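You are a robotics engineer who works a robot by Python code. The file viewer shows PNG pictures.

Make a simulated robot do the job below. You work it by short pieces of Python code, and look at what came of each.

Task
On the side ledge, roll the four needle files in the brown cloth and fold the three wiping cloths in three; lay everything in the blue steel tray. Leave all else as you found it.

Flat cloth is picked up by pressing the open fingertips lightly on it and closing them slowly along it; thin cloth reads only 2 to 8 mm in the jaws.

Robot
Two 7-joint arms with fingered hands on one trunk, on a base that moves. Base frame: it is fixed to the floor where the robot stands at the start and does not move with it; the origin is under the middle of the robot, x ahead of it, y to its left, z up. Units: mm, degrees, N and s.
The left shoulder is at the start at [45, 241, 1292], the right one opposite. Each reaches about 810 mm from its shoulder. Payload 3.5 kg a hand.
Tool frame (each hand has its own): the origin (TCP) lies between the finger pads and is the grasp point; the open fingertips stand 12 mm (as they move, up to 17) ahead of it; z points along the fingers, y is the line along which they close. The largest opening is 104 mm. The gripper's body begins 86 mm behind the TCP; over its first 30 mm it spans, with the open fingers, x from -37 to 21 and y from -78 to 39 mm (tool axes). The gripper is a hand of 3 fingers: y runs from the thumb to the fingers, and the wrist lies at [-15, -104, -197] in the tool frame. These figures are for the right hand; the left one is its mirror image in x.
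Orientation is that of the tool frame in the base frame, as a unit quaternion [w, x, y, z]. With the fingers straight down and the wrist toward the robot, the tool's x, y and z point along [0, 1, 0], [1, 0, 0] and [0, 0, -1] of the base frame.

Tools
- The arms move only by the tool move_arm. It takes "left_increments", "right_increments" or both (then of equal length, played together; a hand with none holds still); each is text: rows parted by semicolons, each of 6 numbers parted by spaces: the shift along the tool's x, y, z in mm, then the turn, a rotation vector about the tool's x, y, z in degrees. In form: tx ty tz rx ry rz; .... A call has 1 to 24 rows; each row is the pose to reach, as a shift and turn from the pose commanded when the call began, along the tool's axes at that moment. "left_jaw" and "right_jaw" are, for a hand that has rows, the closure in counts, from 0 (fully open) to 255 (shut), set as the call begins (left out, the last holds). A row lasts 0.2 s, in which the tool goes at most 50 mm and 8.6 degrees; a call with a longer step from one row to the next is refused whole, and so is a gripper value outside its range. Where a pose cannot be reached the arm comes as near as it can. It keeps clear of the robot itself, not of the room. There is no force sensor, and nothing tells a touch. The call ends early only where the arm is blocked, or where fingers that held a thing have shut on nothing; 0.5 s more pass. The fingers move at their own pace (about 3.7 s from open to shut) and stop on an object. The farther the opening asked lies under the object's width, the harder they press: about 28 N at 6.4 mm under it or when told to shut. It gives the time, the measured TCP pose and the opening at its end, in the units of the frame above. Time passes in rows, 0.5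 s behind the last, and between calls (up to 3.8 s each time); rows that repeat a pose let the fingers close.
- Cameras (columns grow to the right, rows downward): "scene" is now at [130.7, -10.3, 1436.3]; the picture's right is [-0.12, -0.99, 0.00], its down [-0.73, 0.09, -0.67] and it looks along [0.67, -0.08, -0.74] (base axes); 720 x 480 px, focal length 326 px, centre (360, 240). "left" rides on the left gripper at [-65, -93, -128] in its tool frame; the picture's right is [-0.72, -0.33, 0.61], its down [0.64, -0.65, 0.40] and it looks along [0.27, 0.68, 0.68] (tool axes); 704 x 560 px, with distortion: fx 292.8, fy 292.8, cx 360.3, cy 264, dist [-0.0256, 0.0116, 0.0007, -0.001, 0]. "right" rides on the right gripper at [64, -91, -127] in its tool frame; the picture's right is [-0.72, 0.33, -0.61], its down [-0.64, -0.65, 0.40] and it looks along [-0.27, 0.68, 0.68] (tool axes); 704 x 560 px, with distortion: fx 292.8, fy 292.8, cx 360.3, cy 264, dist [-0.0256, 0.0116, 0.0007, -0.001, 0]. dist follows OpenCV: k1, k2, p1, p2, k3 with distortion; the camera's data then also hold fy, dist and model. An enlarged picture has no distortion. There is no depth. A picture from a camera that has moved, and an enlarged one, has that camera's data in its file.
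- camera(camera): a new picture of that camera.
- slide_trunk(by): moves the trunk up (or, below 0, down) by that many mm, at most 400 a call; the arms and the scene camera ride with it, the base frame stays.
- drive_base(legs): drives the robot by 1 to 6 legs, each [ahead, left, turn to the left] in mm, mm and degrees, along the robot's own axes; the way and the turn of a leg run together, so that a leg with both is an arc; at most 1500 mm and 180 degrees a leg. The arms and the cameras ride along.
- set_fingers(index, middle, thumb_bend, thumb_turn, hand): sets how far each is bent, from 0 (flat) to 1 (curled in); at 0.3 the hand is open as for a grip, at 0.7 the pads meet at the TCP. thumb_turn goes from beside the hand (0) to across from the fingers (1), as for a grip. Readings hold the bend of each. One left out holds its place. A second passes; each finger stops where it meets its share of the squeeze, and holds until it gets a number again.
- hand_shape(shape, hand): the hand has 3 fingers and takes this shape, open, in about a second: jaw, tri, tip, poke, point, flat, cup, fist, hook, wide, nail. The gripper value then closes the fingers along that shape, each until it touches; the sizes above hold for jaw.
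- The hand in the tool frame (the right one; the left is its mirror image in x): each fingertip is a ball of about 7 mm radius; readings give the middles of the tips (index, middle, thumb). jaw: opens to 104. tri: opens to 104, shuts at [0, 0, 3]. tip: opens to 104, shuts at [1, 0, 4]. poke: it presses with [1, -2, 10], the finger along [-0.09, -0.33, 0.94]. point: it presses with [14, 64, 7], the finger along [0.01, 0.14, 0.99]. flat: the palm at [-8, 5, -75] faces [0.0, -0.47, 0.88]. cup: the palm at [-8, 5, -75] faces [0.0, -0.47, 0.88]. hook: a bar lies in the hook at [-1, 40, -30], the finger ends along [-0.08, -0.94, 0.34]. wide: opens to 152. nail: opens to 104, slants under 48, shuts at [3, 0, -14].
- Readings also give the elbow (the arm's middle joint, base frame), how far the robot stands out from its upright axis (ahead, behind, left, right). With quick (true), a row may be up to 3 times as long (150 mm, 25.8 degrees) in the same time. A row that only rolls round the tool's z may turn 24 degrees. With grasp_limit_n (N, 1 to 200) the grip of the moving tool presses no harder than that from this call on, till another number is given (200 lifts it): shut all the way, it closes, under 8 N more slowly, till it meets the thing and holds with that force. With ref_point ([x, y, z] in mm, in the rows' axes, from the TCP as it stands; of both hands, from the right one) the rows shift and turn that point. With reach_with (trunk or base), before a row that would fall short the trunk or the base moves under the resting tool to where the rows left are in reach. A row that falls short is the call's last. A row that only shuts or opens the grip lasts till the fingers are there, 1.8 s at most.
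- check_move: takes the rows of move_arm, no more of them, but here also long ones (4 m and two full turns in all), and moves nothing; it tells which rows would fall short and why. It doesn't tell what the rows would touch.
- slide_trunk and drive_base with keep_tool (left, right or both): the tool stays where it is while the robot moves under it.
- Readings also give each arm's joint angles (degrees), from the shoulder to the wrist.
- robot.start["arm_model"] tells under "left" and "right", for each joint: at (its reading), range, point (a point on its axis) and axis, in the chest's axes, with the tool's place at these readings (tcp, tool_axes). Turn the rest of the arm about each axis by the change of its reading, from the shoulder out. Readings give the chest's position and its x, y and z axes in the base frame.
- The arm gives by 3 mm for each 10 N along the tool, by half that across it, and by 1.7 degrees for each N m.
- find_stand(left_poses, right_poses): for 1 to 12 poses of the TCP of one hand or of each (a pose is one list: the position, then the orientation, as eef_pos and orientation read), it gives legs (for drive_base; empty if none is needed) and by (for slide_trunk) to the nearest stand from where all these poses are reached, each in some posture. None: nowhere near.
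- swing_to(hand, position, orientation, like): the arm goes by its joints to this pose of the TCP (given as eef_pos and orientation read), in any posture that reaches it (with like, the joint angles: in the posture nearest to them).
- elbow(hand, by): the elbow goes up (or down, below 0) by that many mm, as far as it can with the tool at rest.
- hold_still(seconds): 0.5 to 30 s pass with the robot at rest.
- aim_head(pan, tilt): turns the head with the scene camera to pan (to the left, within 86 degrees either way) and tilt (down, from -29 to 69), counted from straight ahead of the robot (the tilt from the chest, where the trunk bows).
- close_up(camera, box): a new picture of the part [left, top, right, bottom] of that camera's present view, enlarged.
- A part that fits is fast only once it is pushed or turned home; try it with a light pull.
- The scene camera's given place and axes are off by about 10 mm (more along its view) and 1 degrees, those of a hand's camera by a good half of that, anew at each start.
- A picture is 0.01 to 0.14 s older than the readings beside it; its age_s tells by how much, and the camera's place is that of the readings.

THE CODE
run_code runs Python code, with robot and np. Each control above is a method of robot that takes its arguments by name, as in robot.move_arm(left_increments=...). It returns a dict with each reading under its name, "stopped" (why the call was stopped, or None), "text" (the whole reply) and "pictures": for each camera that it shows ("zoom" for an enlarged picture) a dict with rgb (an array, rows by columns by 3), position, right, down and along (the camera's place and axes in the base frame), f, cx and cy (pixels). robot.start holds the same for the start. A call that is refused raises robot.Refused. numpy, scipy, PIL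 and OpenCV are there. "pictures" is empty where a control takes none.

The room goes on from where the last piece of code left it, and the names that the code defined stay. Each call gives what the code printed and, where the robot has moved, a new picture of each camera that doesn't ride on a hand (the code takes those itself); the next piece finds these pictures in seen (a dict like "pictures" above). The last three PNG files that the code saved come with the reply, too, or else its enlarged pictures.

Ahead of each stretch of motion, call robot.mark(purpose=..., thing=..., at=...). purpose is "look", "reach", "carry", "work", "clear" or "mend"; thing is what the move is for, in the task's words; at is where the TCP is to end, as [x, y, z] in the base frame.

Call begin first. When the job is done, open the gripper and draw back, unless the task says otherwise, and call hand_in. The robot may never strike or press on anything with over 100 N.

Request:
begin()

```text
The code runs in /workdir/runs/start0.
time_s: 0.0
left_eef_pos: [415.7, 264.0, 1346.8]
left_orientation: [0.0, 0.708, 0.706, -0.001]
left_grip_width: 103.6
left_shape: jaw
left_bend: [0.3, 0.3, 0.3, 0.97]
left_fingertips: [[-5.8, 58.1, 2.7], [10.4, 59.4, 4.1], [0.1, -58.2, 2.0]]
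left_joint angles: [129.2, 59.1, -79.9, 112.7, 92.7, -98.2, 53.7]
left_elbow: [188.0, 485.0, 1399.0]
right_eef_pos: [430.0, -156.9, 1298.3]
right_orientation: [0.0, 0.707, 0.707, 0.0]
right_grip_width: 103.6
right_shape: jaw
right_bend: [0.3, 0.3, 0.3, 0.97]
right_fingertips: [[6.7, 57.2, 3.8], [-11.4, 59.4, 3.3], [0.6, -59.4, 2.1]]
right_joint angles: [119.7, 43.2, -77.8, 116.7, -95.3, 97.6, -107.7]
right_elbow: [257.0, -427.0, 1401.0]
trunk travel left (down, up): [-387.0, 367.0]
robot x, y, heading: [0.9, 2.8, -0.3]
stands out: [510.0, 240.0, 550.0, 490.0]
chest position: [24.7, 0.0, 1292.9]
chest axes: [[0.9977, 0.0, -0.0684], [0.0, 1.0, 0.0], [0.0684, 0.0, 0.9977]]
head pan, tilt: [-6.6, 47.6]
at 0 s; pictures: scene
```

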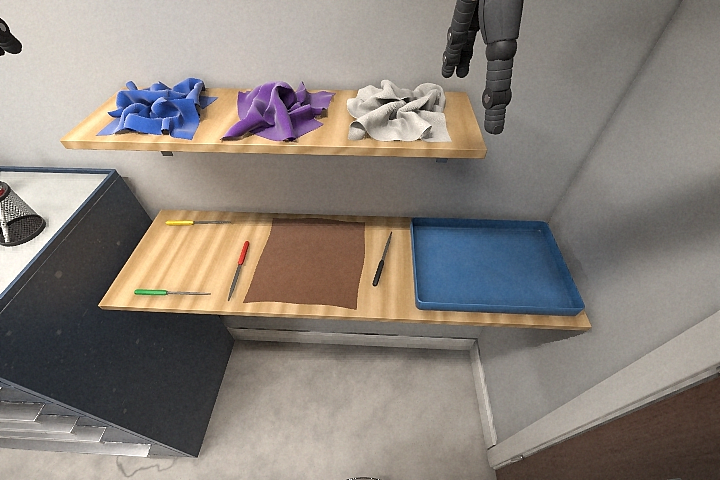

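```python
import json, pickle
from PIL import Image
s=robot.start
for k,v in s.items():
    if k not in('pictures','text'): print(k, v)
p=s['pictures']['scene']
print({k:v for k,v in p.items() if k!='rgb'})
def save(p,name): Image.fromarray(np.asarray(p['rgb']).astype('uint8')).save(name)
L=robot.camera(camera='left'); R=robot.camera(camera='right')
print(L.keys(), L['pictures'].keys())
save(L['pictures']['left'],'l0.png'); save(R['pictures']['right'],'r0.png')
z=robot.close_up(camera='scene',box=[80,180,400,340])
save(z['pictures']['zoom'],'z0.png')
print({k:v for k,v in z['pictures']['zoom'].items() if k!='rgb'}, z['pictures']['zoom']['rgb'].shape)
print({k:v for k,v in L['pictures']['left'].items() if k!='rgb'})
```

```text
stopped None
time_s 0.0
left_eef_pos [415.7, 264.0, 1346.8]
left_orientation [0.0, 0.708, 0.706, -0.001]
left_grip_width 103.6
left_shape jaw
left_bend [0.3, 0.3, 0.3, 0.97]
left_fingertips [[-5.8, 58.1, 2.7], [10.4, 59.4, 4.1], [0.1, -58.2, 2.0]]
left_joint angles [129.2, 59.1, -79.9, 112.7, 92.7, -98.2, 53.7]
left_elbow [188.0, 485.0, 1399.0]
right_eef_pos [430.0, -156.9, 1298.3]
right_orientation [0.0, 0.707, 0.707, 0.0]
right_grip_width 103.6
right_shape jaw
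right_bend [0.3, 0.3, 0.3, 0.97]
right_fingertips [[6.7, 57.2, 3.8], [-11.4, 59.4, 3.3], [0.6, -59.4, 2.1]]
right_joint angles [119.7, 43.2, -77.8, 116.7, -95.3, 97.6, -107.7]
right_elbow [257.0, -427.0, 1401.0]
trunk travel left (down, up) [-387.0, 367.0]
robot x, y, heading [0.9, 2.8, -0.3]
stands out [510.0, 240.0, 550.0, 490.0]
chest position [24.7, 0.0, 1292.9]
chest axes [[0.9977, 0.0, -0.0684], [0.0, 1.0, 0.0], [0.0684, 0.0, 0.9977]]
head pan, tilt [-6.6, 47.6]
arm_model {'left': {'at': [129.23, 59.09, -79.93, 112.75, 92.68, -98.19, 53.71], 'range': [[-66.0, 170.0], [-23.0, 147.0], [-147.0, 147.0], [2.0, 144.0], [-164.0, 164.0], [-115.0, 115.0], [-172.0, 172.0]], 'point': [[20.0, 173.5, 0.0], [20.0, 240.5, 0.0], [56.0, 318.1, 29.4], [155.6, 484.8, 117.2], [203.2, 430.8, 177.1], [269.0, 279.7, 270.2], [305.0, 279.5, 228.6]], 'axis': [[0.0, -1.0, 0.0], [-0.6324, 0.0, 0.7746], [-0.3979, -0.858, -0.3248], [0.7388, -0.0898, -0.6679], [-0.3477, 0.7982, -0.4919], [-0.6112, -0.5908, -0.5266], [-0.6542, 0.0026, 0.7563]], 'slides': [False, False, False, False, False, False, False], 'tcp': [386.5, 264.0, 80.5], 'tool_axes': [[0.0027, 1.0, -0.0011], [0.9977, -0.0026, 0.0673], [0.0673, -0.0013, -0.9977]]}, 'right': {'at': [119.7, 43.2, -77.78, 116.71, -95.34, 97.61, -107.74], 'range': [[-66.0, 170.0], [-23.0, 147.0], [-147.0, 147.0], [2.0, 144.0], [-164.0, 164.0], [-115.0, 115.0], [-172.0, 172.0]], 'point': [[20.0, -173.5, 0.0], [20.0, -240.5, 0.0], [77.3, -302.5, 32.7], [224.6, -426.5, 123.7], [259.6, -350.8, 166.2], [286.3, -172.1, 222.6], [322.3, -172.1, 181.1]], 'axis': [[0.0, -1.0, 0.0], [0.4955, 0.0, -0.8686], [0.6331, -0.6846, 0.3612], [-0.6102, -0.1543, 0.7771], [0.1409, 0.9441, 0.2981], [-0.7195, 0.3044, -0.6242], [0.6553, 0.0003, -0.7553]], 'slides': [False, False, False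, False, False, False, False], 'tcp': [404.0, -156.9, 33.1], 'tool_axes': [[-0.0004, 1.0, 0.0001], [0.9976, 0.0004, 0.0688], [0.0688, 0.0001, -0.9976]]}}
{'position': array([ 130.7,  -10.3, 1436.3]), 'right': array([-0.1155, -0.9933,  0.    ]), 'down': array([-0.733 ,  0.0852, -0.6749]), 'along': array([ 0.6704, -0.078 , -0.7379]), 'f': 326.0, 'cx': 360.0, 'cy': 240.0, 'age_s': 0.089}
dict_keys(['stopped', 'text', 'taken', 'pictures']) dict_keys(['left'])
{'position': array([ 130.7,  -10.3, 1436.3]), 'right': array([-0.1155, -0.9933,  0.    ]), 'down': array([-0.733 ,  0.0852, -0.6749]), 'along': array([ 0.6704, -0.078 , -0.7379]), 'f': 733.5, 'cx': 630.0, 'cy': 195.0, 'age_s': 0.089} (480, 720, 3)
{'position': array([ 323.1,  199.6, 1476.2]), 'right': array([-0.3291, -0.7195, -0.6116]), 'down': array([-0.6519,  0.6417, -0.4041]), 'along': array([ 0.6832,  0.2657, -0.6802]), 'f': 292.8, 'cx': 360.3, 'cy': 264.0, 'fy': 292.8, 'dist': array([-0.0256,  0.0116,  0.0007, -0.001 ,  0.    ]), 'model': 'radial', 'age_s': 0.076}
at 0 s; pictures: l0.png, r0.png, z0.png
```

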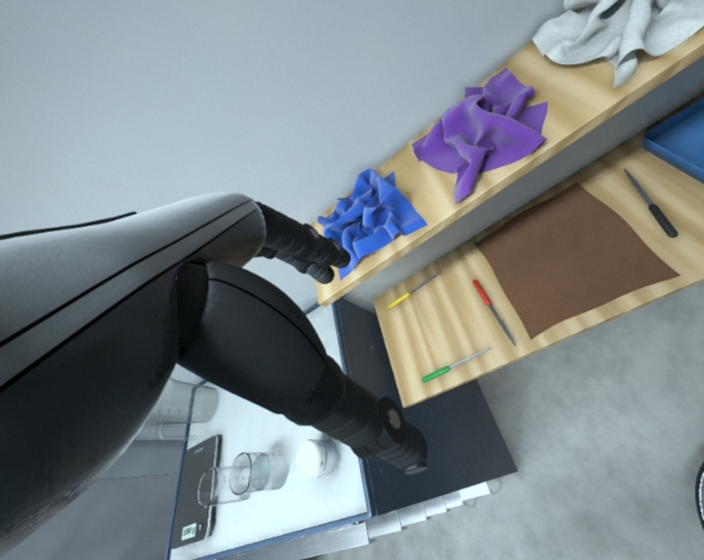

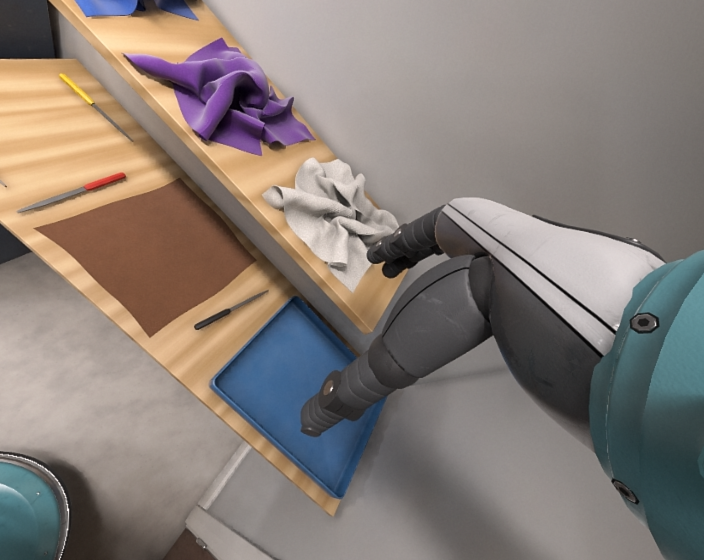

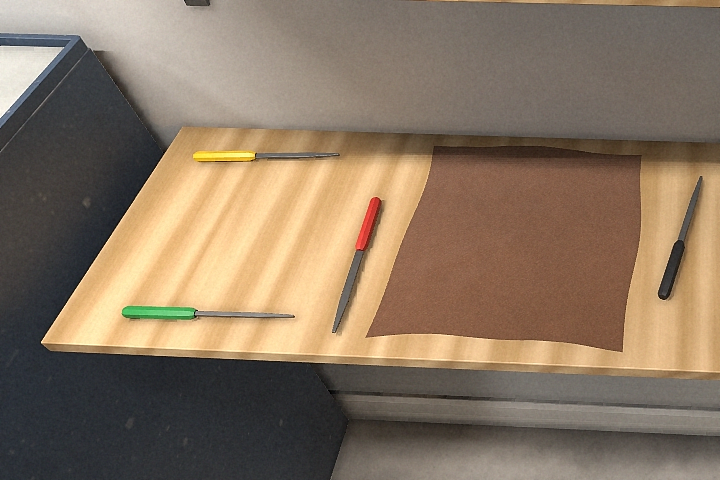

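```python
import cv2
from scipy.spatial.transform import Rotation as Rot
np.set_printoptions(precision=1,suppress=True)
def ray(p,uv):
    u,v=uv
    if 'dist' in p and p.get('dist') is not None:
        K=np.array([[p['f'],0,p['cx']],[0,p.get('fy',p['f']),p['cy']],[0,0,1]],float)
        x,y=cv2.undistortPoints(np.array([[[u,v]]],float),K,np.asarray(p['dist'],float))[0,0]
    else:
        x=(u-p['cx'])/p['f']; y=(v-p['cy'])/p['f']
    d=np.asarray(p['along'])+x*np.asarray(p['right'])+y*np.asarray(p['down'])
    return np.asarray(p['position'],float), d/np.linalg.norm(d)
def onz(p,uv,z):
    o,d=ray(p,uv); return o+d*(z-o[2])/d[2]
def tri(*obs):
    A=np.zeros((3,3));b=np.zeros(3);rs=[]
    for p,uv in obs:
        o,d=ray(p,uv);M=np.eye(3)-np.outer(d,d);A+=M;b+=M@o;rs.append((o,M))
    X=np.linalg.solve(A,b)
    return X,np.array([np.linalg.norm(M@(X-o)) for o,M in rs])
def proj(p,X):
    X=np.atleast_2d(np.asarray(X,float))-p['position']
    z=X@p['along'];x=X@p['right']/z;y=X@p['down']/z
    if p.get('dist') is not None:
        k1,k2,p1,p2,k3=p['dist'];r2=x*x+y*y;f=1+k1*r2+k2*r2*r2+k3*r2**3
        x,y=x*f+2*p1*x*y+p2*(r2+2*x*x), y*f+p1*(r2+2*y*y)+2*p2*x*y
    return np.c_[p['f']*x+p['cx'],p['f']*y+p['cy']]
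def zoom(cam,box,name=None):
    z=robot.close_up(camera=cam,box=[int(b) for b in box])['pictures']['zoom']
    if name: save(z,name)
    return z
S0=s['pictures']['scene'];L0=L['pictures']['left'];R0=R['pictures']['right'];Z0=z['pictures']['zoom']
for n,a,b,c in [('brown NL',(366,337),(529,339),(34,228)),('brown NR',(622,351),(680,275),(150,337)),('brown FL',(433,147),(476,243),(180,178)),('brown FR',(641,156),(578,183),(256,261)),('red handle end',(377,198),(475,280),(126,176)),('red tip',(334,332),(515,345),(18,211)),('black handle',(662,299),(675,236),(195,327)),('black tip',(702,177),(625,168),(268,291))]:
    print(n,tri((Z0,a),(L0,b),(R0,c)),tri((L0,b),(R0,c)))
z1=zoom('scene',[50,60,290,180],'z1.png');z2=zoom('scene',[260,60,500,180],'z2.png');z3=zoom('scene',[380,190,620,350],'z3.png')
```

```text
brown NL (array([519. , 198.5, 824.9]), array([11.1, 13.7,  6.6])) (array([523.6, 207. , 790.4]), array([5.8, 5.8]))
brown NR (array([469.4, -42.7, 842.4]), array([ 7.6, 12.5,  6.5])) (array([471.5, -45.9, 816.5]), array([7.5, 7.5]))
brown FL (array([761.5, 145.6, 838.1]), array([10.4, 10.7,  6.7])) (array([775.9, 149.5, 808.4]), array([4.1, 4.1]))
brown FR (array([710.8, -89.6, 847.2]), array([ 9.8, 10.8,  5.2])) (array([723.6, -94.6, 817.9]), array([4.1, 4.1]))
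red handle end (array([687.7, 203.1, 834.4]), array([12.9, 13.7,  8.3])) (array([702.7, 212. , 795.3]), array([5., 5.]))
red tip (array([523. , 226.5, 833.1]), array([10.9, 14.6,  6.7])) (array([527.6, 236.2, 800.1]), array([7.2, 7.2]))
black handle (array([518.6, -86.5, 849.6]), array([ 6. , 11. ,  5.9])) (array([521.8, -90.4, 829.2]), array([7.2, 7.2]))
black tip (array([ 665.4, -150.6,  855.4]), array([7.8, 8.6, 4. ])) (array([ 674.6, -156.7,  831.4]), array([2.9, 2.9]))
at 0 s; pictures: z1.png, z2.png, z3.png
```

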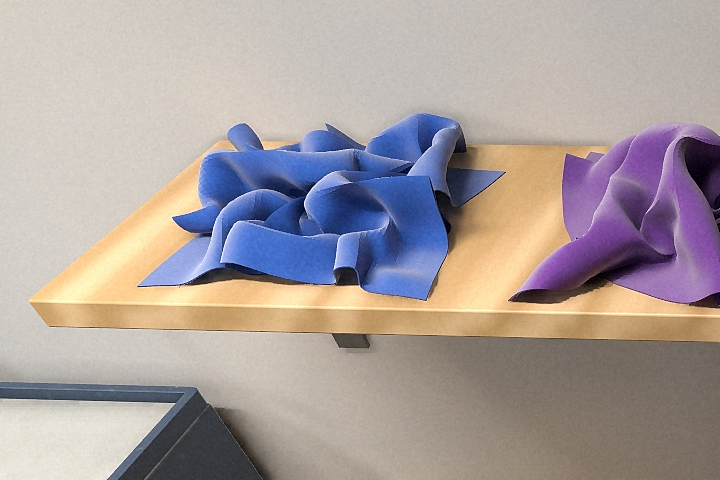

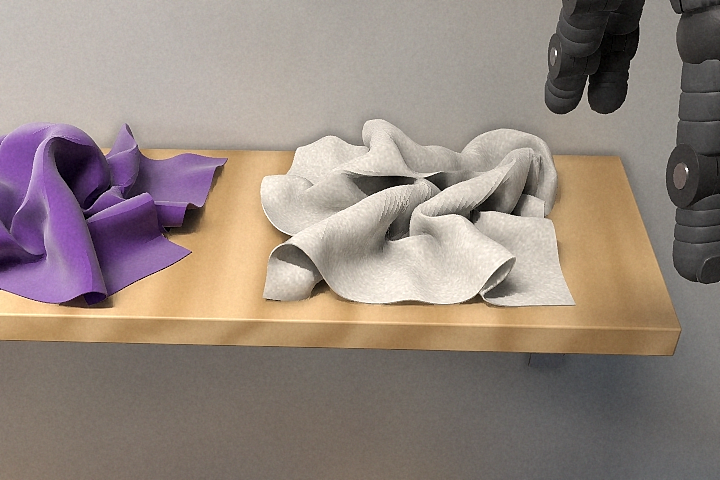

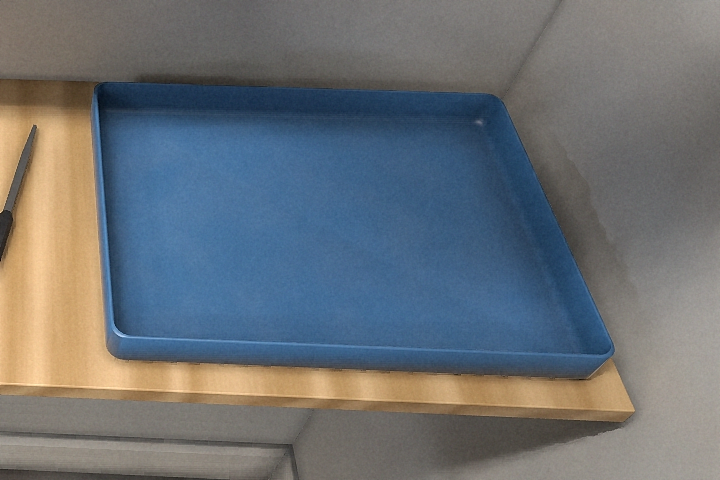

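```python
LZ1=zoom('left',[360,220,560,420],'a.png');LZ2=zoom('left',[504,130,704,330],'b.png');LZ3=zoom('left',[300,130,500,330],'c.png')
print(LZ1['rgb'].shape,{k:v for k,v in LZ1.items() if k!='rgb'})
```

```text
(563, 704, 3) {'position': array([ 323.1,  199.6, 1476.2]), 'right': array([-0.3, -0.7, -0.6]), 'down': array([-0.7,  0.6, -0.4]), 'along': array([ 0.7,  0.3, -0.7]), 'f': 814.2, 'cx': 70.5, 'cy': 123.9, 'age_s': 0.076}
at 0 s; pictures: a.png, b.png, c.png
```

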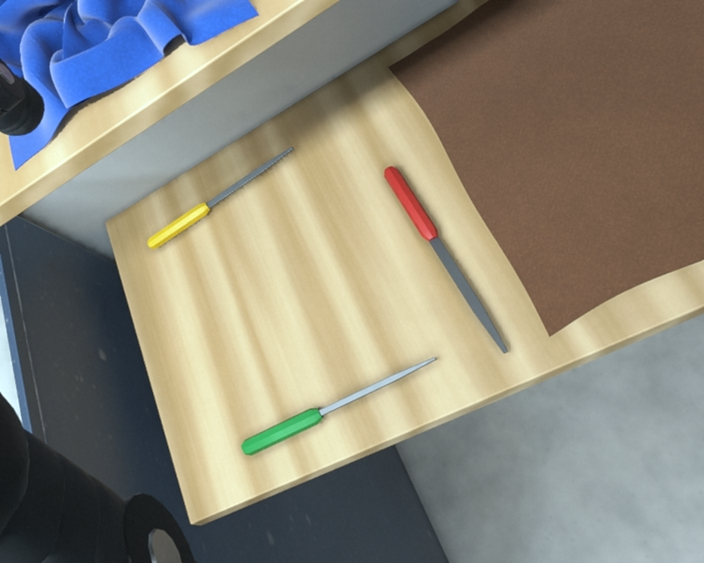

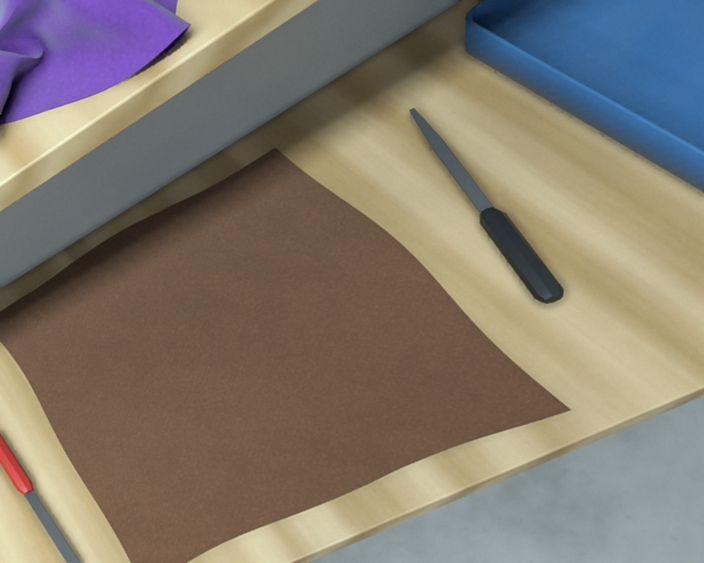

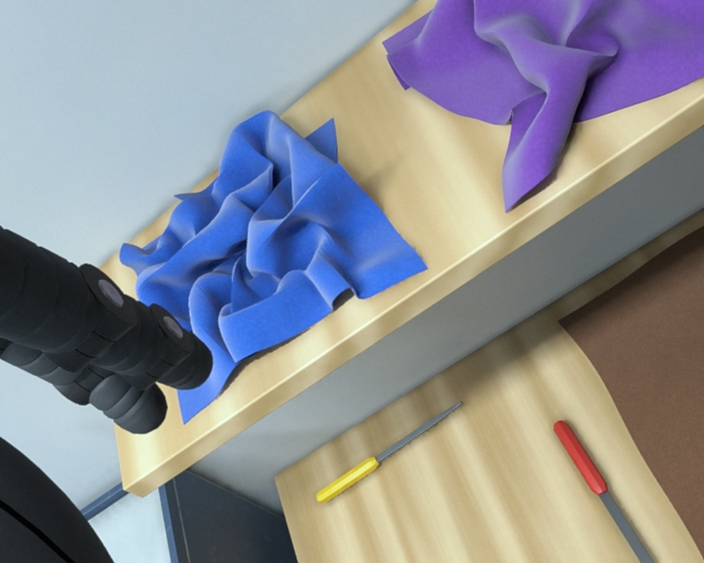

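```python
RZ1=zoom('right',[0,40,220,260],'a.png');RZ2=zoom('right',[130,160,350,380],'b.png');RZ3=zoom('right',[190,290,430,530],'c.png')
```

```text
at 0 s; pictures: a.png, b.png, c.png
```

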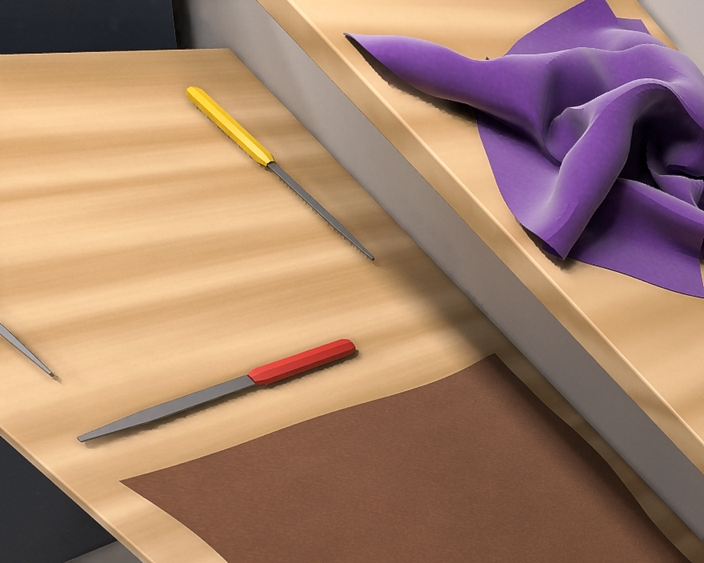

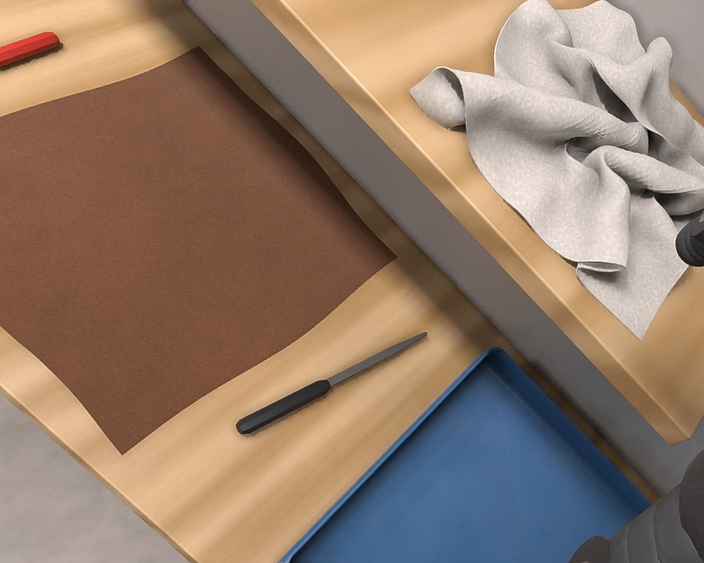

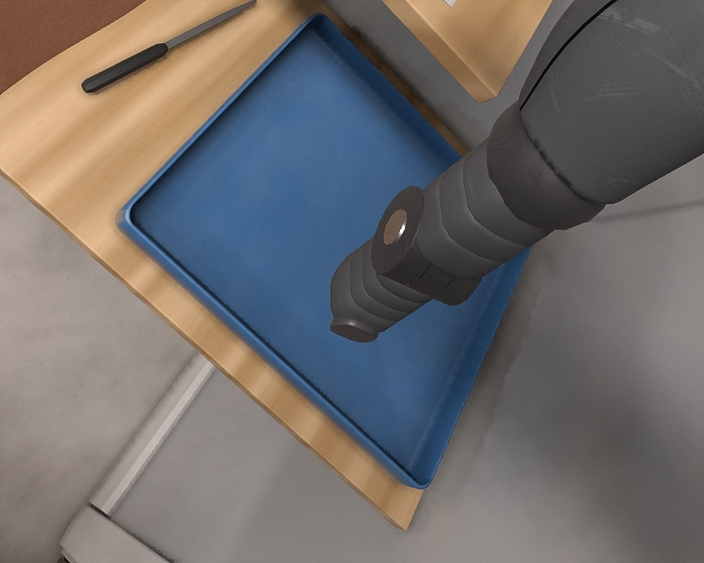

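```python
from scipy.optimize import least_squares
CORR={'scene':np.zeros(6),'left':np.zeros(6),'right':np.zeros(6)}
def fix(p,cam,c=None):
    c=CORR[cam] if c is None else c
    M=np.array([p['right'],p['down'],p['along']],float).T
    U,_,Vt=np.linalg.svd(M);M=U@Vt
    M2=M@Rot.from_rotvec(np.radians(c[3:])).as_matrix()
    q=dict(p);q['position']=np.asarray(p['position'])+M@c[:3];q['right'],q['down'],q['along']=M2.T
    return q
OBS=[]
def add(p,cam,d,sig=1.5):
    for k,uv in d.items(): OBS.append((k,{a:b for a,b in p.items() if a!='rgb'},cam,np.array(uv,float),sig))
add(Z0,'scene',dict(bNL=(366,337),bNR=(622,351),bFL=(433,147),bFR=(641,156),lNL=(41,343),lFL=(182,127),yT=(340,155),gT=(295,316),rT=(334,332),kT=(702,177),yJ=(255,156),gJ=(196,313),rJ=(360,250),kJ=(680,241)))
add(LZ1,'left',dict(bNL=(550,336),bFL=(389,67),lNL=(193,523),lFL=(106,222),yT=(293,149),gT=(437,358),rT=(507,351),yJ=(208,206),gJ=(321,412),rJ=(434,238)))
add(LZ2,'left',dict(bFR=(276,149),bNR=(571,409),kT=(412,110),kJ=(487,210)))
add(LZ3,'left',dict(sA=(184,423),sB=(428,268),sC=(333,118),pT=(506,212),sNL=(125,487)))
add(RZ1,'right',dict(bNL=(120,481),bFL=(495,354),lFL=(228,48),yT=(374,260),gT=(54,377),rT=(79,439),yJ=(269,163),rJ=(250,379),pT=(344,34)))
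add(RZ2,'right',dict(bFL=(199,46),bFR=(397,257),bNR=(122,455),kT=(427,334),kJ=(329,383),sW=(641,340),sNR=(671,442)))
add(RZ3,'right',dict(lNR=(407,529)))
add(z1,'scene',dict(sA=(138,286),sB=(427,300),sC=(505,172),pT=(509,300),sNL=(29,301)))
add(z2,'scene',dict(sW=(575,305),sNR=(681,329)))
add(z3,'scene',dict(lNR=(635,411)))
def Rq(q): return Rot.from_quat([q[1],q[2],q[3],q[0]])
KNOWN={}
for i,n in enumerate(['ri','rm']):
    KNOWN[n]=np.array(s['right_eef_pos'])+Rq(s['right_orientation']).apply(s['right_fingertips'][i])
add(z2,'scene',dict(ri=(564,96),rm=(607,95)),4)
PLANE={'bNL':(0,1),'bNR':(0,1),'bFL':(0,1),'bFR':(0,1),'lNL':(0,0),'lFL':(0,0),'lNR':(0,0),'sA':(1,2),'sB':(1,2),'sC':(1,2),'sW':(1,2),'sNL':(1,0),'sNR':(1,0)}
def BA(hprior=None,verbose=True):
    names=sorted({o[0] for o in OBS if o[0] not in KNOWN})
    X0=[]
    for n in names:
        X0.append(tri(*[(fix(o[1],o[2]),o[3]) for o in OBS if o[0]==n])[0])
    cams=['scene','left','right']
    x0=np.r_[np.concatenate([CORR[c] for c in cams]),835,1130,np.ravel(X0)]
    sg=np.r_[6,6,10,.7,.7,.7,[3.5,3.5,5,.45,.45,.45]*2]
    def res(x):
        C={c:x[6*i:6*i+6] for i,c in enumerate(cams)};h=x[18:20];P=dict(zip(names,x[20:].reshape(-1,3)));P.update(KNOWN)
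        r=[x[:18]/sg]
        for k,p,cam,uv,sig in OBS: r.append((proj(fix(p,cam,C[cam]),P[k])[0]-uv)/sig)
        for k,(i,dz) in PLANE.items():
            if k in P: r.append([(P[k][2]-h[i]-dz)/1.0])
        if hprior is not None: r.append([(h[0]-hprior)/0.7])
        return np.concatenate(r)
    o=least_squares(res,x0,loss='soft_l1')
    for i,c in enumerate(cams): CORR[c]=o.x[6*i:6*i+6]
    cov=np.linalg.inv(o.jac.T@o.jac)
    P=dict(zip(names,o.x[20:].reshape(-1,3)))
    if verbose:
        print('cost',o.cost,'h',o.x[18:20],np.sqrt(np.diag(cov))[18:20]);print({c:np.round(CORR[c],2).tolist() for c in cams})
        for n in names: print(n,P[n],[np.round(proj(fix(q[1],q[2]),P[n])[0]-q[3],1).tolist() for q in OBS if q[0]==n])
    return P,o.x[18:20]
P,H=BA()
```

```text
cost 19.957332942101786 h [ 820.4 1157.9] [13.7  6. ]
{'scene': [2.95, 2.13, -11.69, -0.98, -0.43, 0.04], 'left': [1.48, -0.42, 7.21, 0.39, -0.32, -0.07], 'right': [2.38, -1.54, -16.33, 0.0, -0.09, 0.21]}
bFL [773.  156.  821.4] [[1.4, -0.6], [-0.2, 0.4], [-0.4, -0.4], [0.0, 0.3]]
bFR [728.  -89.8 821.4] [[0.4, -0.2], [-0.1, -0.1], [-0.4, 0.0]]
bNL [515.2 205.3 821.4] [[-0.3, -0.0], [0.1, -0.3], [-0.1, 0.1]]
bNR [470.7 -40.6 821.7] [[0.9, 0.5], [-0.3, 0.5], [0.3, -0.2]]
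gJ [557.9 373.3 827.4] [[-0.2, 0.2], [0.1, -0.2]]
gT [544.  276.3 825. ] [[-0.1, 0.9], [0.1, -0.6], [-0.1, -0.2]]
kJ [ 590.6 -114.8  828.6] [[0.6, 0.0], [-0.0, 0.0], [-0.2, -0.3]]
kT [ 681.2 -154.2  826.1] [[0.1, 0.2], [0.2, 0.2], [0.2, -0.4]]
lFL [845.4 470.2 820.5] [[0.1, -0.0], [-0.1, 0.1], [0.0, 0.0]]
lNL [545.1 517.6 820.4] [[0.0, 0.0], [-0.0, 0.0]]
lNR [ 377.1 -516.5  820.3] [[-0.8, 0.5], [0.2, -1.1]]
pT [ 608.3  160.9 1160.1] [[-0.1, -0.1], [-0.1, 0.1], [0.0, -0.0]]
rJ [616.7 222.  829.7] [[-0.5, 0.2], [0.3, 0.1], [0.3, -0.2]]
rT [520.  234.2 828.9] [[-0.4, -0.4], [-0.1, 0.0], [0.0, 0.4]]
sA [ 648.2  365.7 1159.7] [[0.3, -0.1], [-0.3, -0.3]]
sB [ 614.4  205.1 1159.7] [[0.3, -0.3], [-0.4, -0.1]]
sC [ 761.7  189.2 1160. ] [[-0.1, 0.1], [0.1, 0.0]]
sNL [ 642.7  420.2 1158. ] [[-0.2, 0.8], [0.5, -0.4]]
sNR [ 528.  -250.4 1158.5] [[11.4, 0.0], [-1.4, 5.9]]
sW [ 560.  -205.6 1159.7] [[-0.8, -0.2], [0.6, -0.6]]
yJ [773.9 363.7 828.7] [[-0.1, -0.0], [0.0, 0.0], [0.0, 0.0]]
yT [768.2 266.9 823.5] [[-0.7, 0.6], [0.0, -0.8], [-0.0, 0.1]]
at 0 s; pictures: none, as the robot has not moved
```

```python
from PIL import ImageDraw
OBS[:]=[o for o in OBS if o[0]!='sNR']
P,H=BA(verbose=False);print(H,{c:np.round(CORR[c],2).tolist() for c in CORR})
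def overlay(p,pts,name,rad=None,col='red'):
    im=Image.fromarray(np.asarray(p['rgb']).astype('uint8'));d=ImageDraw.Draw(im)
    for X in pts:
        u,v=proj(p,X)[0];r=3 if rad is None else p['f']*rad/((np.asarray(X)-p['position'])@p['along'])
        d.ellipse([u-r,v-r,u+r,v+r],outline=col)
    im.save(name)
def tips(st,h): return np.array(st[h+'_eef_pos'])+Rq(st[h+'_orientation']).apply(st[h+'_fingertips'])
zz=zoom('right',[250,210,450,450]);overlay(zz,tips(s,'right'),'a.png',7)
zl=zoom('left',[270,220,470,490]);overlay(zl,tips(s,'left'),'b.png',7)
zs=zoom('scene',[420,40,540,140]);overlay(zs,tips(s,'right'),'c.png',7)
```

```text
[ 818.3 1156.2] {'scene': [2.98, 1.72, -11.44, -1.03, -0.37, -0.04], 'left': [1.47, -0.32, 8.37, 0.38, -0.25, -0.12], 'right': [1.78, -1.86, -15.48, -0.04, -0.03, 0.13]}
at 0 s; pictures: a.png, b.png, c.png
```

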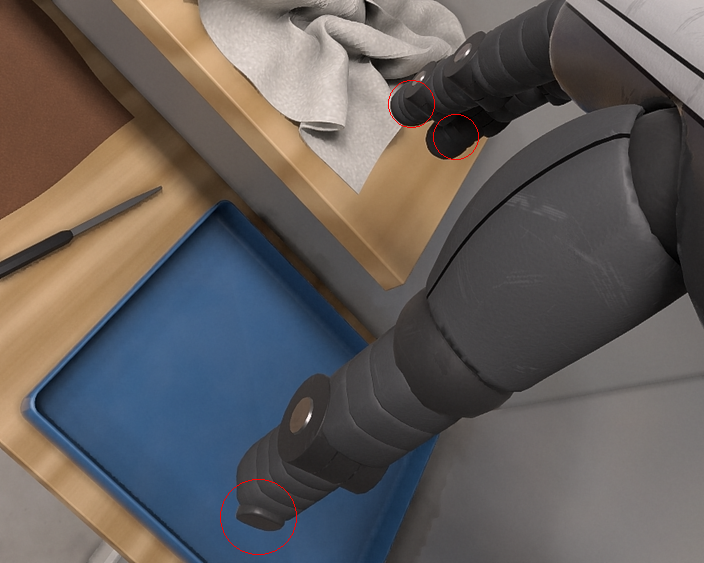

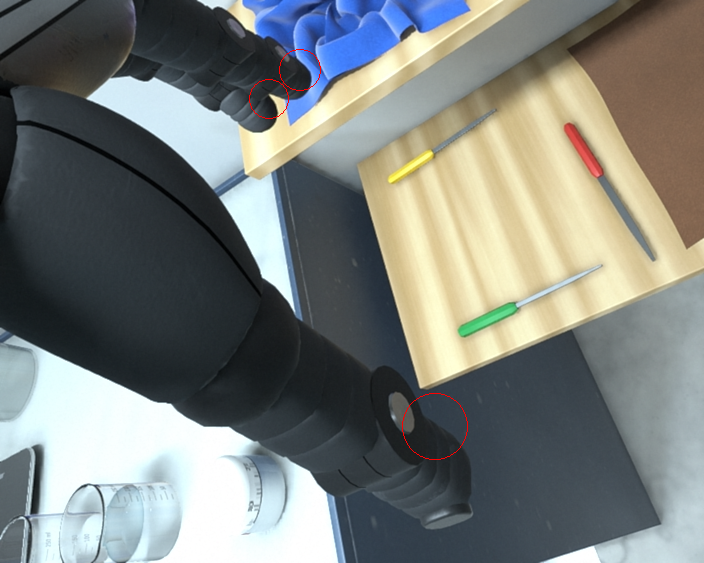

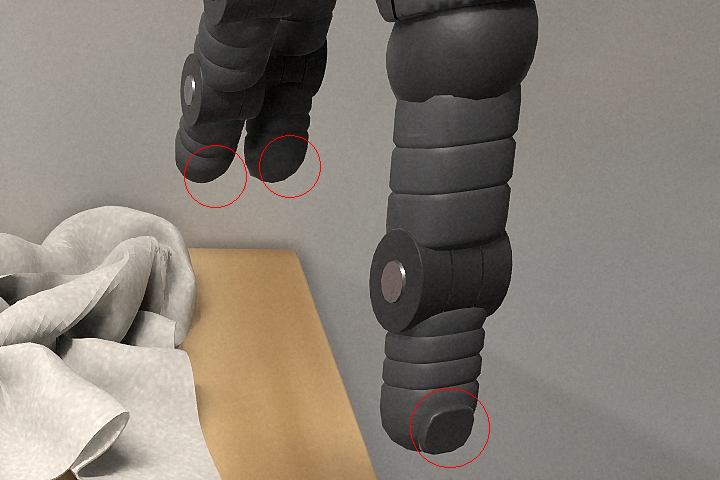

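```python
OBS[:]=[o for o in OBS if o[0] not in KNOWN]
nomR=np.array([[6,59,3],[-11,59,4],[0,-60,2]],float);nomL=nomR*[-1,1,1]
for n,X in zip(['ri','rm','rt'],np.array(s['right_eef_pos'])+Rq(s['right_orientation']).apply(nomR)):KNOWN[n]=X
for n,X in zip(['li','lm','lt'],np.array(s['left_eef_pos'])+Rq(s['left_orientation']).apply(nomL)):KNOWN[n]=X
add(zz,'right',dict(ri=(412,105),rm=(448,138)),4);add(zz,'right',dict(rt=(268,495)),8)
add(zl,'left',dict(li=(289,76),lm=(255,110)),4);add(zl,'left',dict(lt=(440,492)),8)
add(zs,'scene',dict(ri=(206,154),rm=(276,151),rt=(428,410)),8)
import inspect
def BA(hprior=None,verbose=True):
    names=sorted({o[0] for o in OBS if o[0] not in KNOWN})
    X0=[tri(*[(fix(o[1],o[2]),o[3]) for o in OBS if o[0]==n])[0] for n in names]
    cams=['scene','left','right']
    x0=np.r_[np.concatenate([CORR[c] for c in cams]),820,1157,np.ravel(X0)]
    sg=np.r_[6,6,14,.8,.8,.8,[4,4,10,.5,.5,.5]*2]
    def res(x):
        C={c:x[6*i:6*i+6] for i,c in enumerate(cams)};h=x[18:20];P=dict(zip(names,x[20:].reshape(-1,3)));P.update(KNOWN)
        r=[x[:18]/sg]
        for k,p,cam,uv,sig in OBS: r.append((proj(fix(p,cam,C[cam]),P[k])[0]-uv)/sig)
        for k,(i,dz) in PLANE.items():
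            if k in P: r.append([(P[k][2]-h[i]-dz)/1.0])
        if hprior is not None: r.append([(h[0]-hprior)/0.7])
        return np.concatenate(r)
    o=least_squares(res,x0,loss='soft_l1')
    for i,c in enumerate(cams): CORR[c]=o.x[6*i:6*i+6]
    cov=np.linalg.inv(o.jac.T@o.jac)
    P=dict(zip(names,o.x[20:].reshape(-1,3)));P.update(KNOWN)
    if verbose:
        print('cost',o.cost,'h',o.x[18:20],np.sqrt(np.diag(cov))[18:20]);print({c:np.round(CORR[c],2).tolist() for c in cams})
        for n in P: print(n,P[n],[np.round(proj(fix(q[1],q[2]),P[n])[0]-q[3],1).tolist() for q in OBS if q[0]==n])
    return P,o.x[18:20]
P,H=BA()
```

```text
cost 7.928748670229187 h [ 818.2 1155.2] [7.9 3.2]
{'scene': [2.28, 0.46, -8.66, -1.12, -0.19, 0.02], 'left': [3.02, -1.79, 12.14, 0.44, -0.08, -0.05], 'right': [0.73, -1.91, -13.25, -0.17, 0.08, 0.16]}
bFL [773.7 152.6 819.2] [[1.3, -0.7], [-0.2, 0.3], [-0.5, -0.4], [-0.0, 0.4]]
bFR [728.7 -92.5 819.2] [[0.1, -0.1], [-0.2, -0.3], [-0.3, 0.3]]
bNL [516.9 202.5 819.2] [[-0.3, -0.2], [0.2, -0.2], [-0.1, 0.0]]
bNR [472.1 -42.8 819.6] [[0.6, 0.6], [-0.3, 0.7], [0.6, -0.0]]
gJ [559.8 369.9 824.8] [[-0.0, 0.0], [0.0, -0.0]]
gT [545.8 273.2 822.4] [[0.1, 0.8], [0.1, -0.5], [-0.1, -0.3]]
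kJ [ 591.5 -117.1  826.8] [[0.2, 0.1], [-0.0, -0.1], [-0.1, -0.2]]
kT [ 681.9 -156.7  824.1] [[-0.2, 0.3], [0.1, -0.0], [0.2, -0.2]]
lFL [845.8 464.9 818.2] [[0.3, -0.3], [0.1, -0.0], [-0.2, -0.1]]
lNL [547.  513.4 818.2] [[0.2, -0.3], [-0.1, 0.4]]
lNR [ 377.7 -519.6  818.1] [[0.1, 0.8], [-0.4, -0.5]]
pT [ 609.7  158.8 1157.5] [[0.2, -0.2], [0.3, -0.5], [-0.2, 0.7]]
rJ [618.2 218.8 827.2] [[-0.4, 0.2], [0.3, 0.2], [0.3, -0.2]]
rT [521.8 231.3 826.4] [[-0.3, -0.5], [-0.1, 0.2], [0.0, 0.4]]
sA [ 649.5  362.3 1157.1] [[0.3, -0.0], [-0.2, -0.2]]
sB [ 616.1  202.9 1157.1] [[0.1, -0.6], [-0.5, 0.3]]
sC [ 762.4  186.6 1157.2] [[-0.1, -0.3], [-0.1, 0.3]]
sNL [ 643.9  416.3 1155.3] [[-0.3, 1.0], [0.6, -0.4]]
sW [ 561.6 -206.9 1157.4] [[0.3, -0.3], [0.0, 0.7]]
yJ [775.2 359.7 825.7] [[-0.1, -0.1], [-0.0, 0.0], [-0.0, 0.1]]
yT [769.2 263.2 820.9] [[-0.7, 0.6], [-0.0, -0.8], [-0.1, 0.2]]
ri [ 489.  -150.9 1295.3] [[-0.9, 1.0], [0.3, -7.1]]
rm [ 489.  -167.9 1294.3] [[-2.6, 2.5], [1.1, -3.2]]
rt [ 370.  -156.9 1296.3] [[-0.5, -3.6], [4.2, -2.7]]
li [ 474.7  257.8 1343.7] [[0.6, 1.0]]
lm [ 474.7  274.8 1342.7] [[0.9, 1.2]]
lt [ 355.7  264.2 1344.9] [[-3.7, -5.2]]
at 0 s; pictures: none, as the robot has not moved
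```

```python
d=P['lNL']-P['lNR'];YAW=np.degrees(np.arctan2(-d[0],d[1]));print('yaw',YAW)
RW=Rot.from_euler('z',YAW,degrees=True)
A0=RW.inv().apply(P['lNL'])[0];print(A0)
HZ=818.0
def toL(X): return RW.inv().apply(np.asarray(X,float))-[A0,0,0]
def toW(X): return RW.apply(np.asarray(X,float)+[A0,0,0])
for n in P: print(n,toL(P[n]))
def ortho(p,cam,z,ar=(-40,340),br=(-500,640),sc=1.0,name=None,grid=50):
    q=fix(p,cam)
    a=np.arange(ar[1],ar[0],-1/sc);b=np.arange(br[1],br[0],-1/sc)
    Bm,Am=np.meshgrid(b,a)
    X=toW(np.c_[Am.ravel(),Bm.ravel(),np.full(Am.size,z)])
    uv=proj(q,X).astype('float32');bad=((X-q['position'])@q['along'])<10;uv[bad]=-10
    im=cv2.remap(np.asarray(p['rgb']).astype('uint8'),uv[:,0].reshape(Am.shape),uv[:,1].reshape(Am.shape),cv2.INTER_CUBIC)
    if name:
        I=Image.fromarray(im);dr=ImageDraw.Draw(I,'RGBA')
        if grid:
            for aa in range(int(np.ceil(ar[0]/grid))*grid,int(ar[1])+1,grid):
                y=(ar[1]-aa)*sc;dr.line([0,y,I.size[0],y],fill=(255,255,255,70));dr.text((2,y+1),str(aa),fill=(255,255,0,255))
            for bb in range(int(np.ceil(br[0]/grid))*grid,int(br[1])+1,grid):
                x=(br[1]-bb)*sc;dr.line([x,0,x,I.size[1]],fill=(255,255,255,70));dr.text((x+2,2),str(bb),fill=(255,255,0,255))
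        I.save(name)
    return im
ortho(S0,'scene',HZ,name='a.png',sc=1.2);ortho(Z0,'scene',HZ,br=(-20,620),sc=2,name='b.png');ortho(S0,'scene',1157,ar=(80,360),br=(-220,560),name='c.png',sc=1.6)
for n,a,b in [('tray NL rim',(z3,(112,334)),(RZ3,(129,212))),('tray FL rim',(z3,(97,84)),(RZ3,(317,13))),('tray NR rim',(z3,(611,353)),(RZ3,(424,488)))]:
    X,e=tri((fix(a[0],'scene'),a[1]),(fix(b[0],'right'),b[1]));print(n,toL(X),e)
```

```text
yaw -9.307497902198246
456.7811890475263
bFL [282.  275.7 819.2]
bFR [277.3  26.6 819.2]
bNL [ 20.6 283.4 819.2]
bNR [ 16.1  34.1 819.6]
gJ [ 35.8 455.6 824.8]
gT [ 37.6 357.9 822.4]
kJ [145.9 -19.9 826.8]
kT [241.5 -44.4 824.1]
lFL [302.7 595.6 818.2]
lNL [  0.  595.1 818.2]
lNR [   0.  -451.7  818.1]
pT [ 119.2  255.3 1157.5]
rJ [117.9 315.9 827.2]
rT [ 20.8 312.7 826.4]
sA [ 125.6  462.6 1157.1]
sB [ 118.4  299.8 1157.1]
sC [ 265.4  307.4 1157.2]
sNL [ 111.3  515.  1155.3]
sW [ 130.9 -113.3 1157.4]
yJ [250.  480.3 825.7]
yT [259.8 384.1 820.9]
ri [  50.2  -69.8 1295.3]
rm [  52.9  -86.6 1294.3]
rt [ -66.3  -95.  1296.3]
li [ -30.1  331.2 1343.7]
lm [ -32.8  348.  1342.7]
lt [-148.5  318.2 1344.9]
tray NL rim [ 28.8 -94.5 842. ] [1.4 1.4]
tray FL rim [257.5 -92.7 861.8] [0.6 0.6]
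tray NR rim [  21.5 -425.   856.3] [0.1 0.1]
at 0 s; pictures: a.png, b.png, c.png
```

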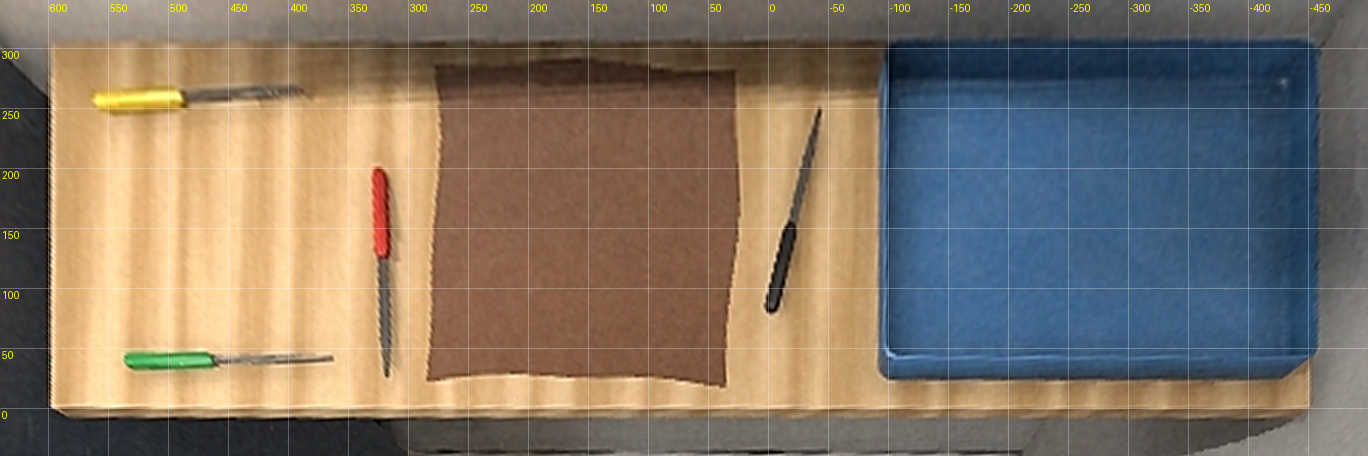

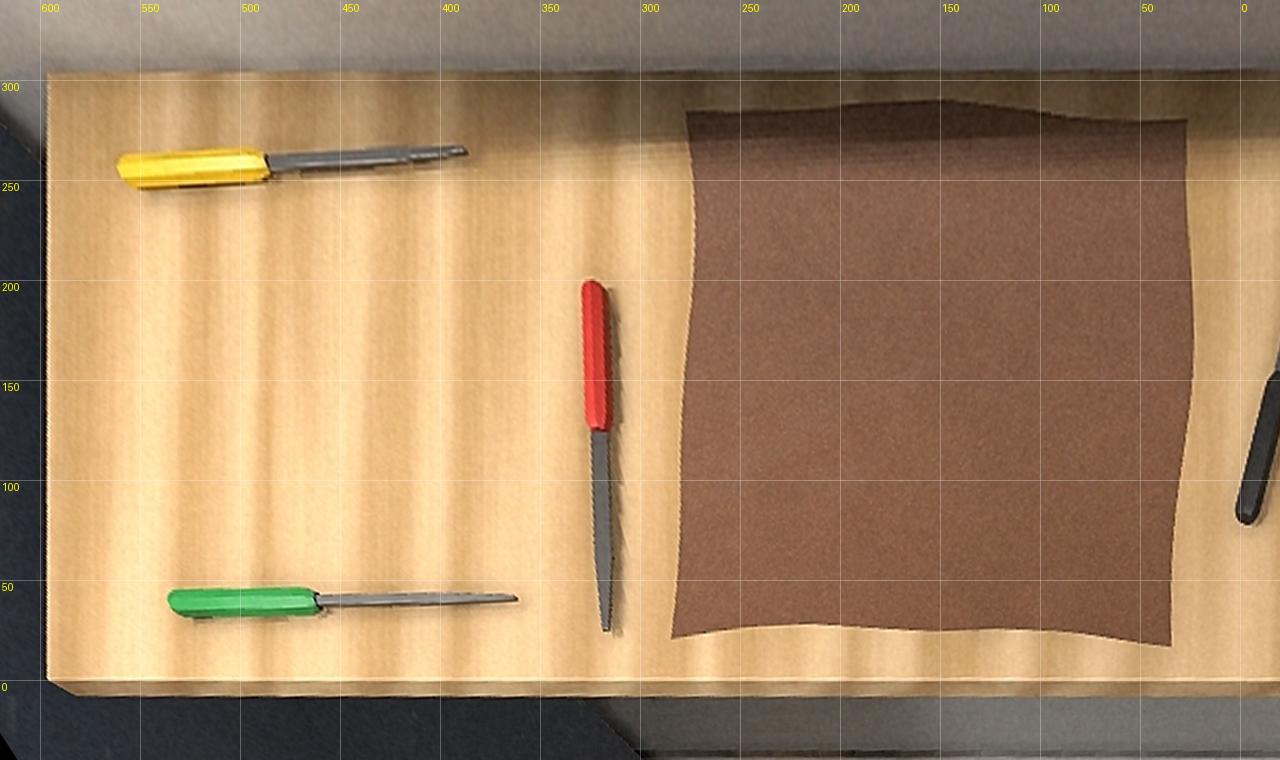

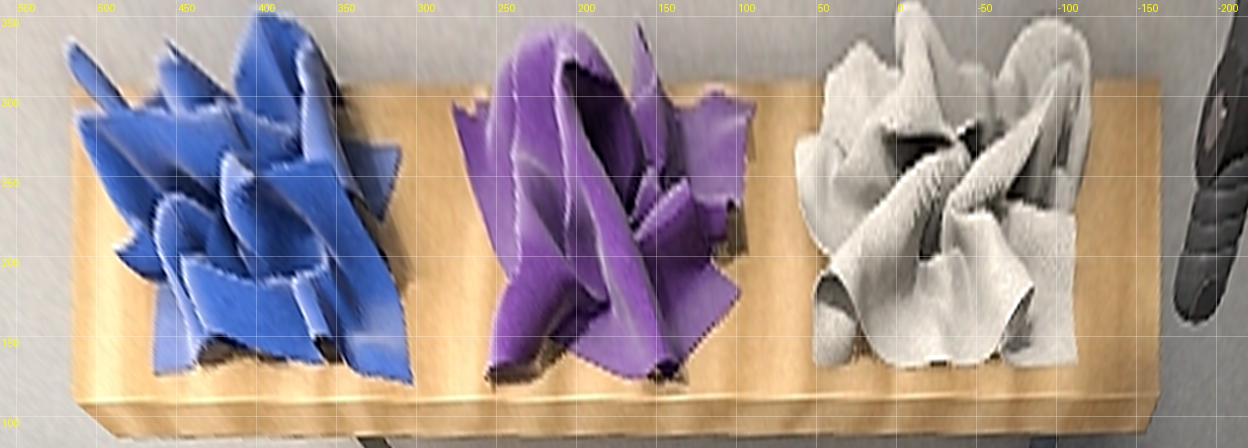

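```python
cb=zoom('scene',[95,65,225,150],'a.png');cp=zoom('scene',[212,65,342,150],'b.png');cw=zoom('scene',[335,65,465,150],'c.png')
```

```text
at 0 s; pictures: a.png, b.png, c.png
```

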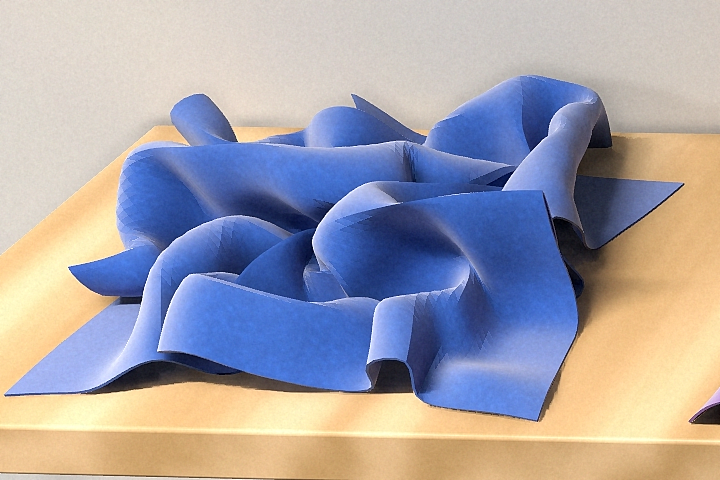

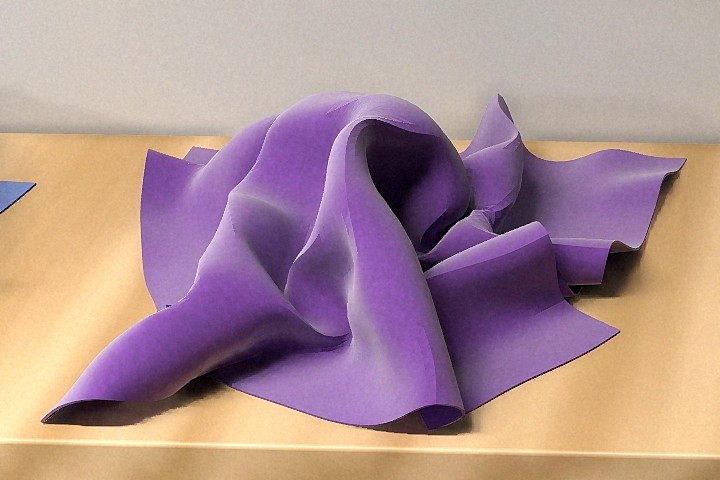

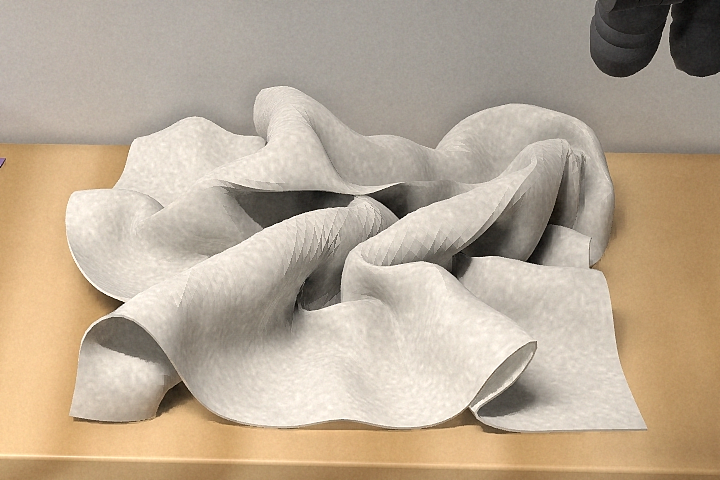

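```python
cp2=zoom('left',[400,60,570,210],'a.png');cp3=zoom('right',[115,25,325,170],'b.png');cw2=zoom('right',[250,150,410,300],'c.png')
```

```text
at 0 s; pictures: a.png, b.png, c.png
```

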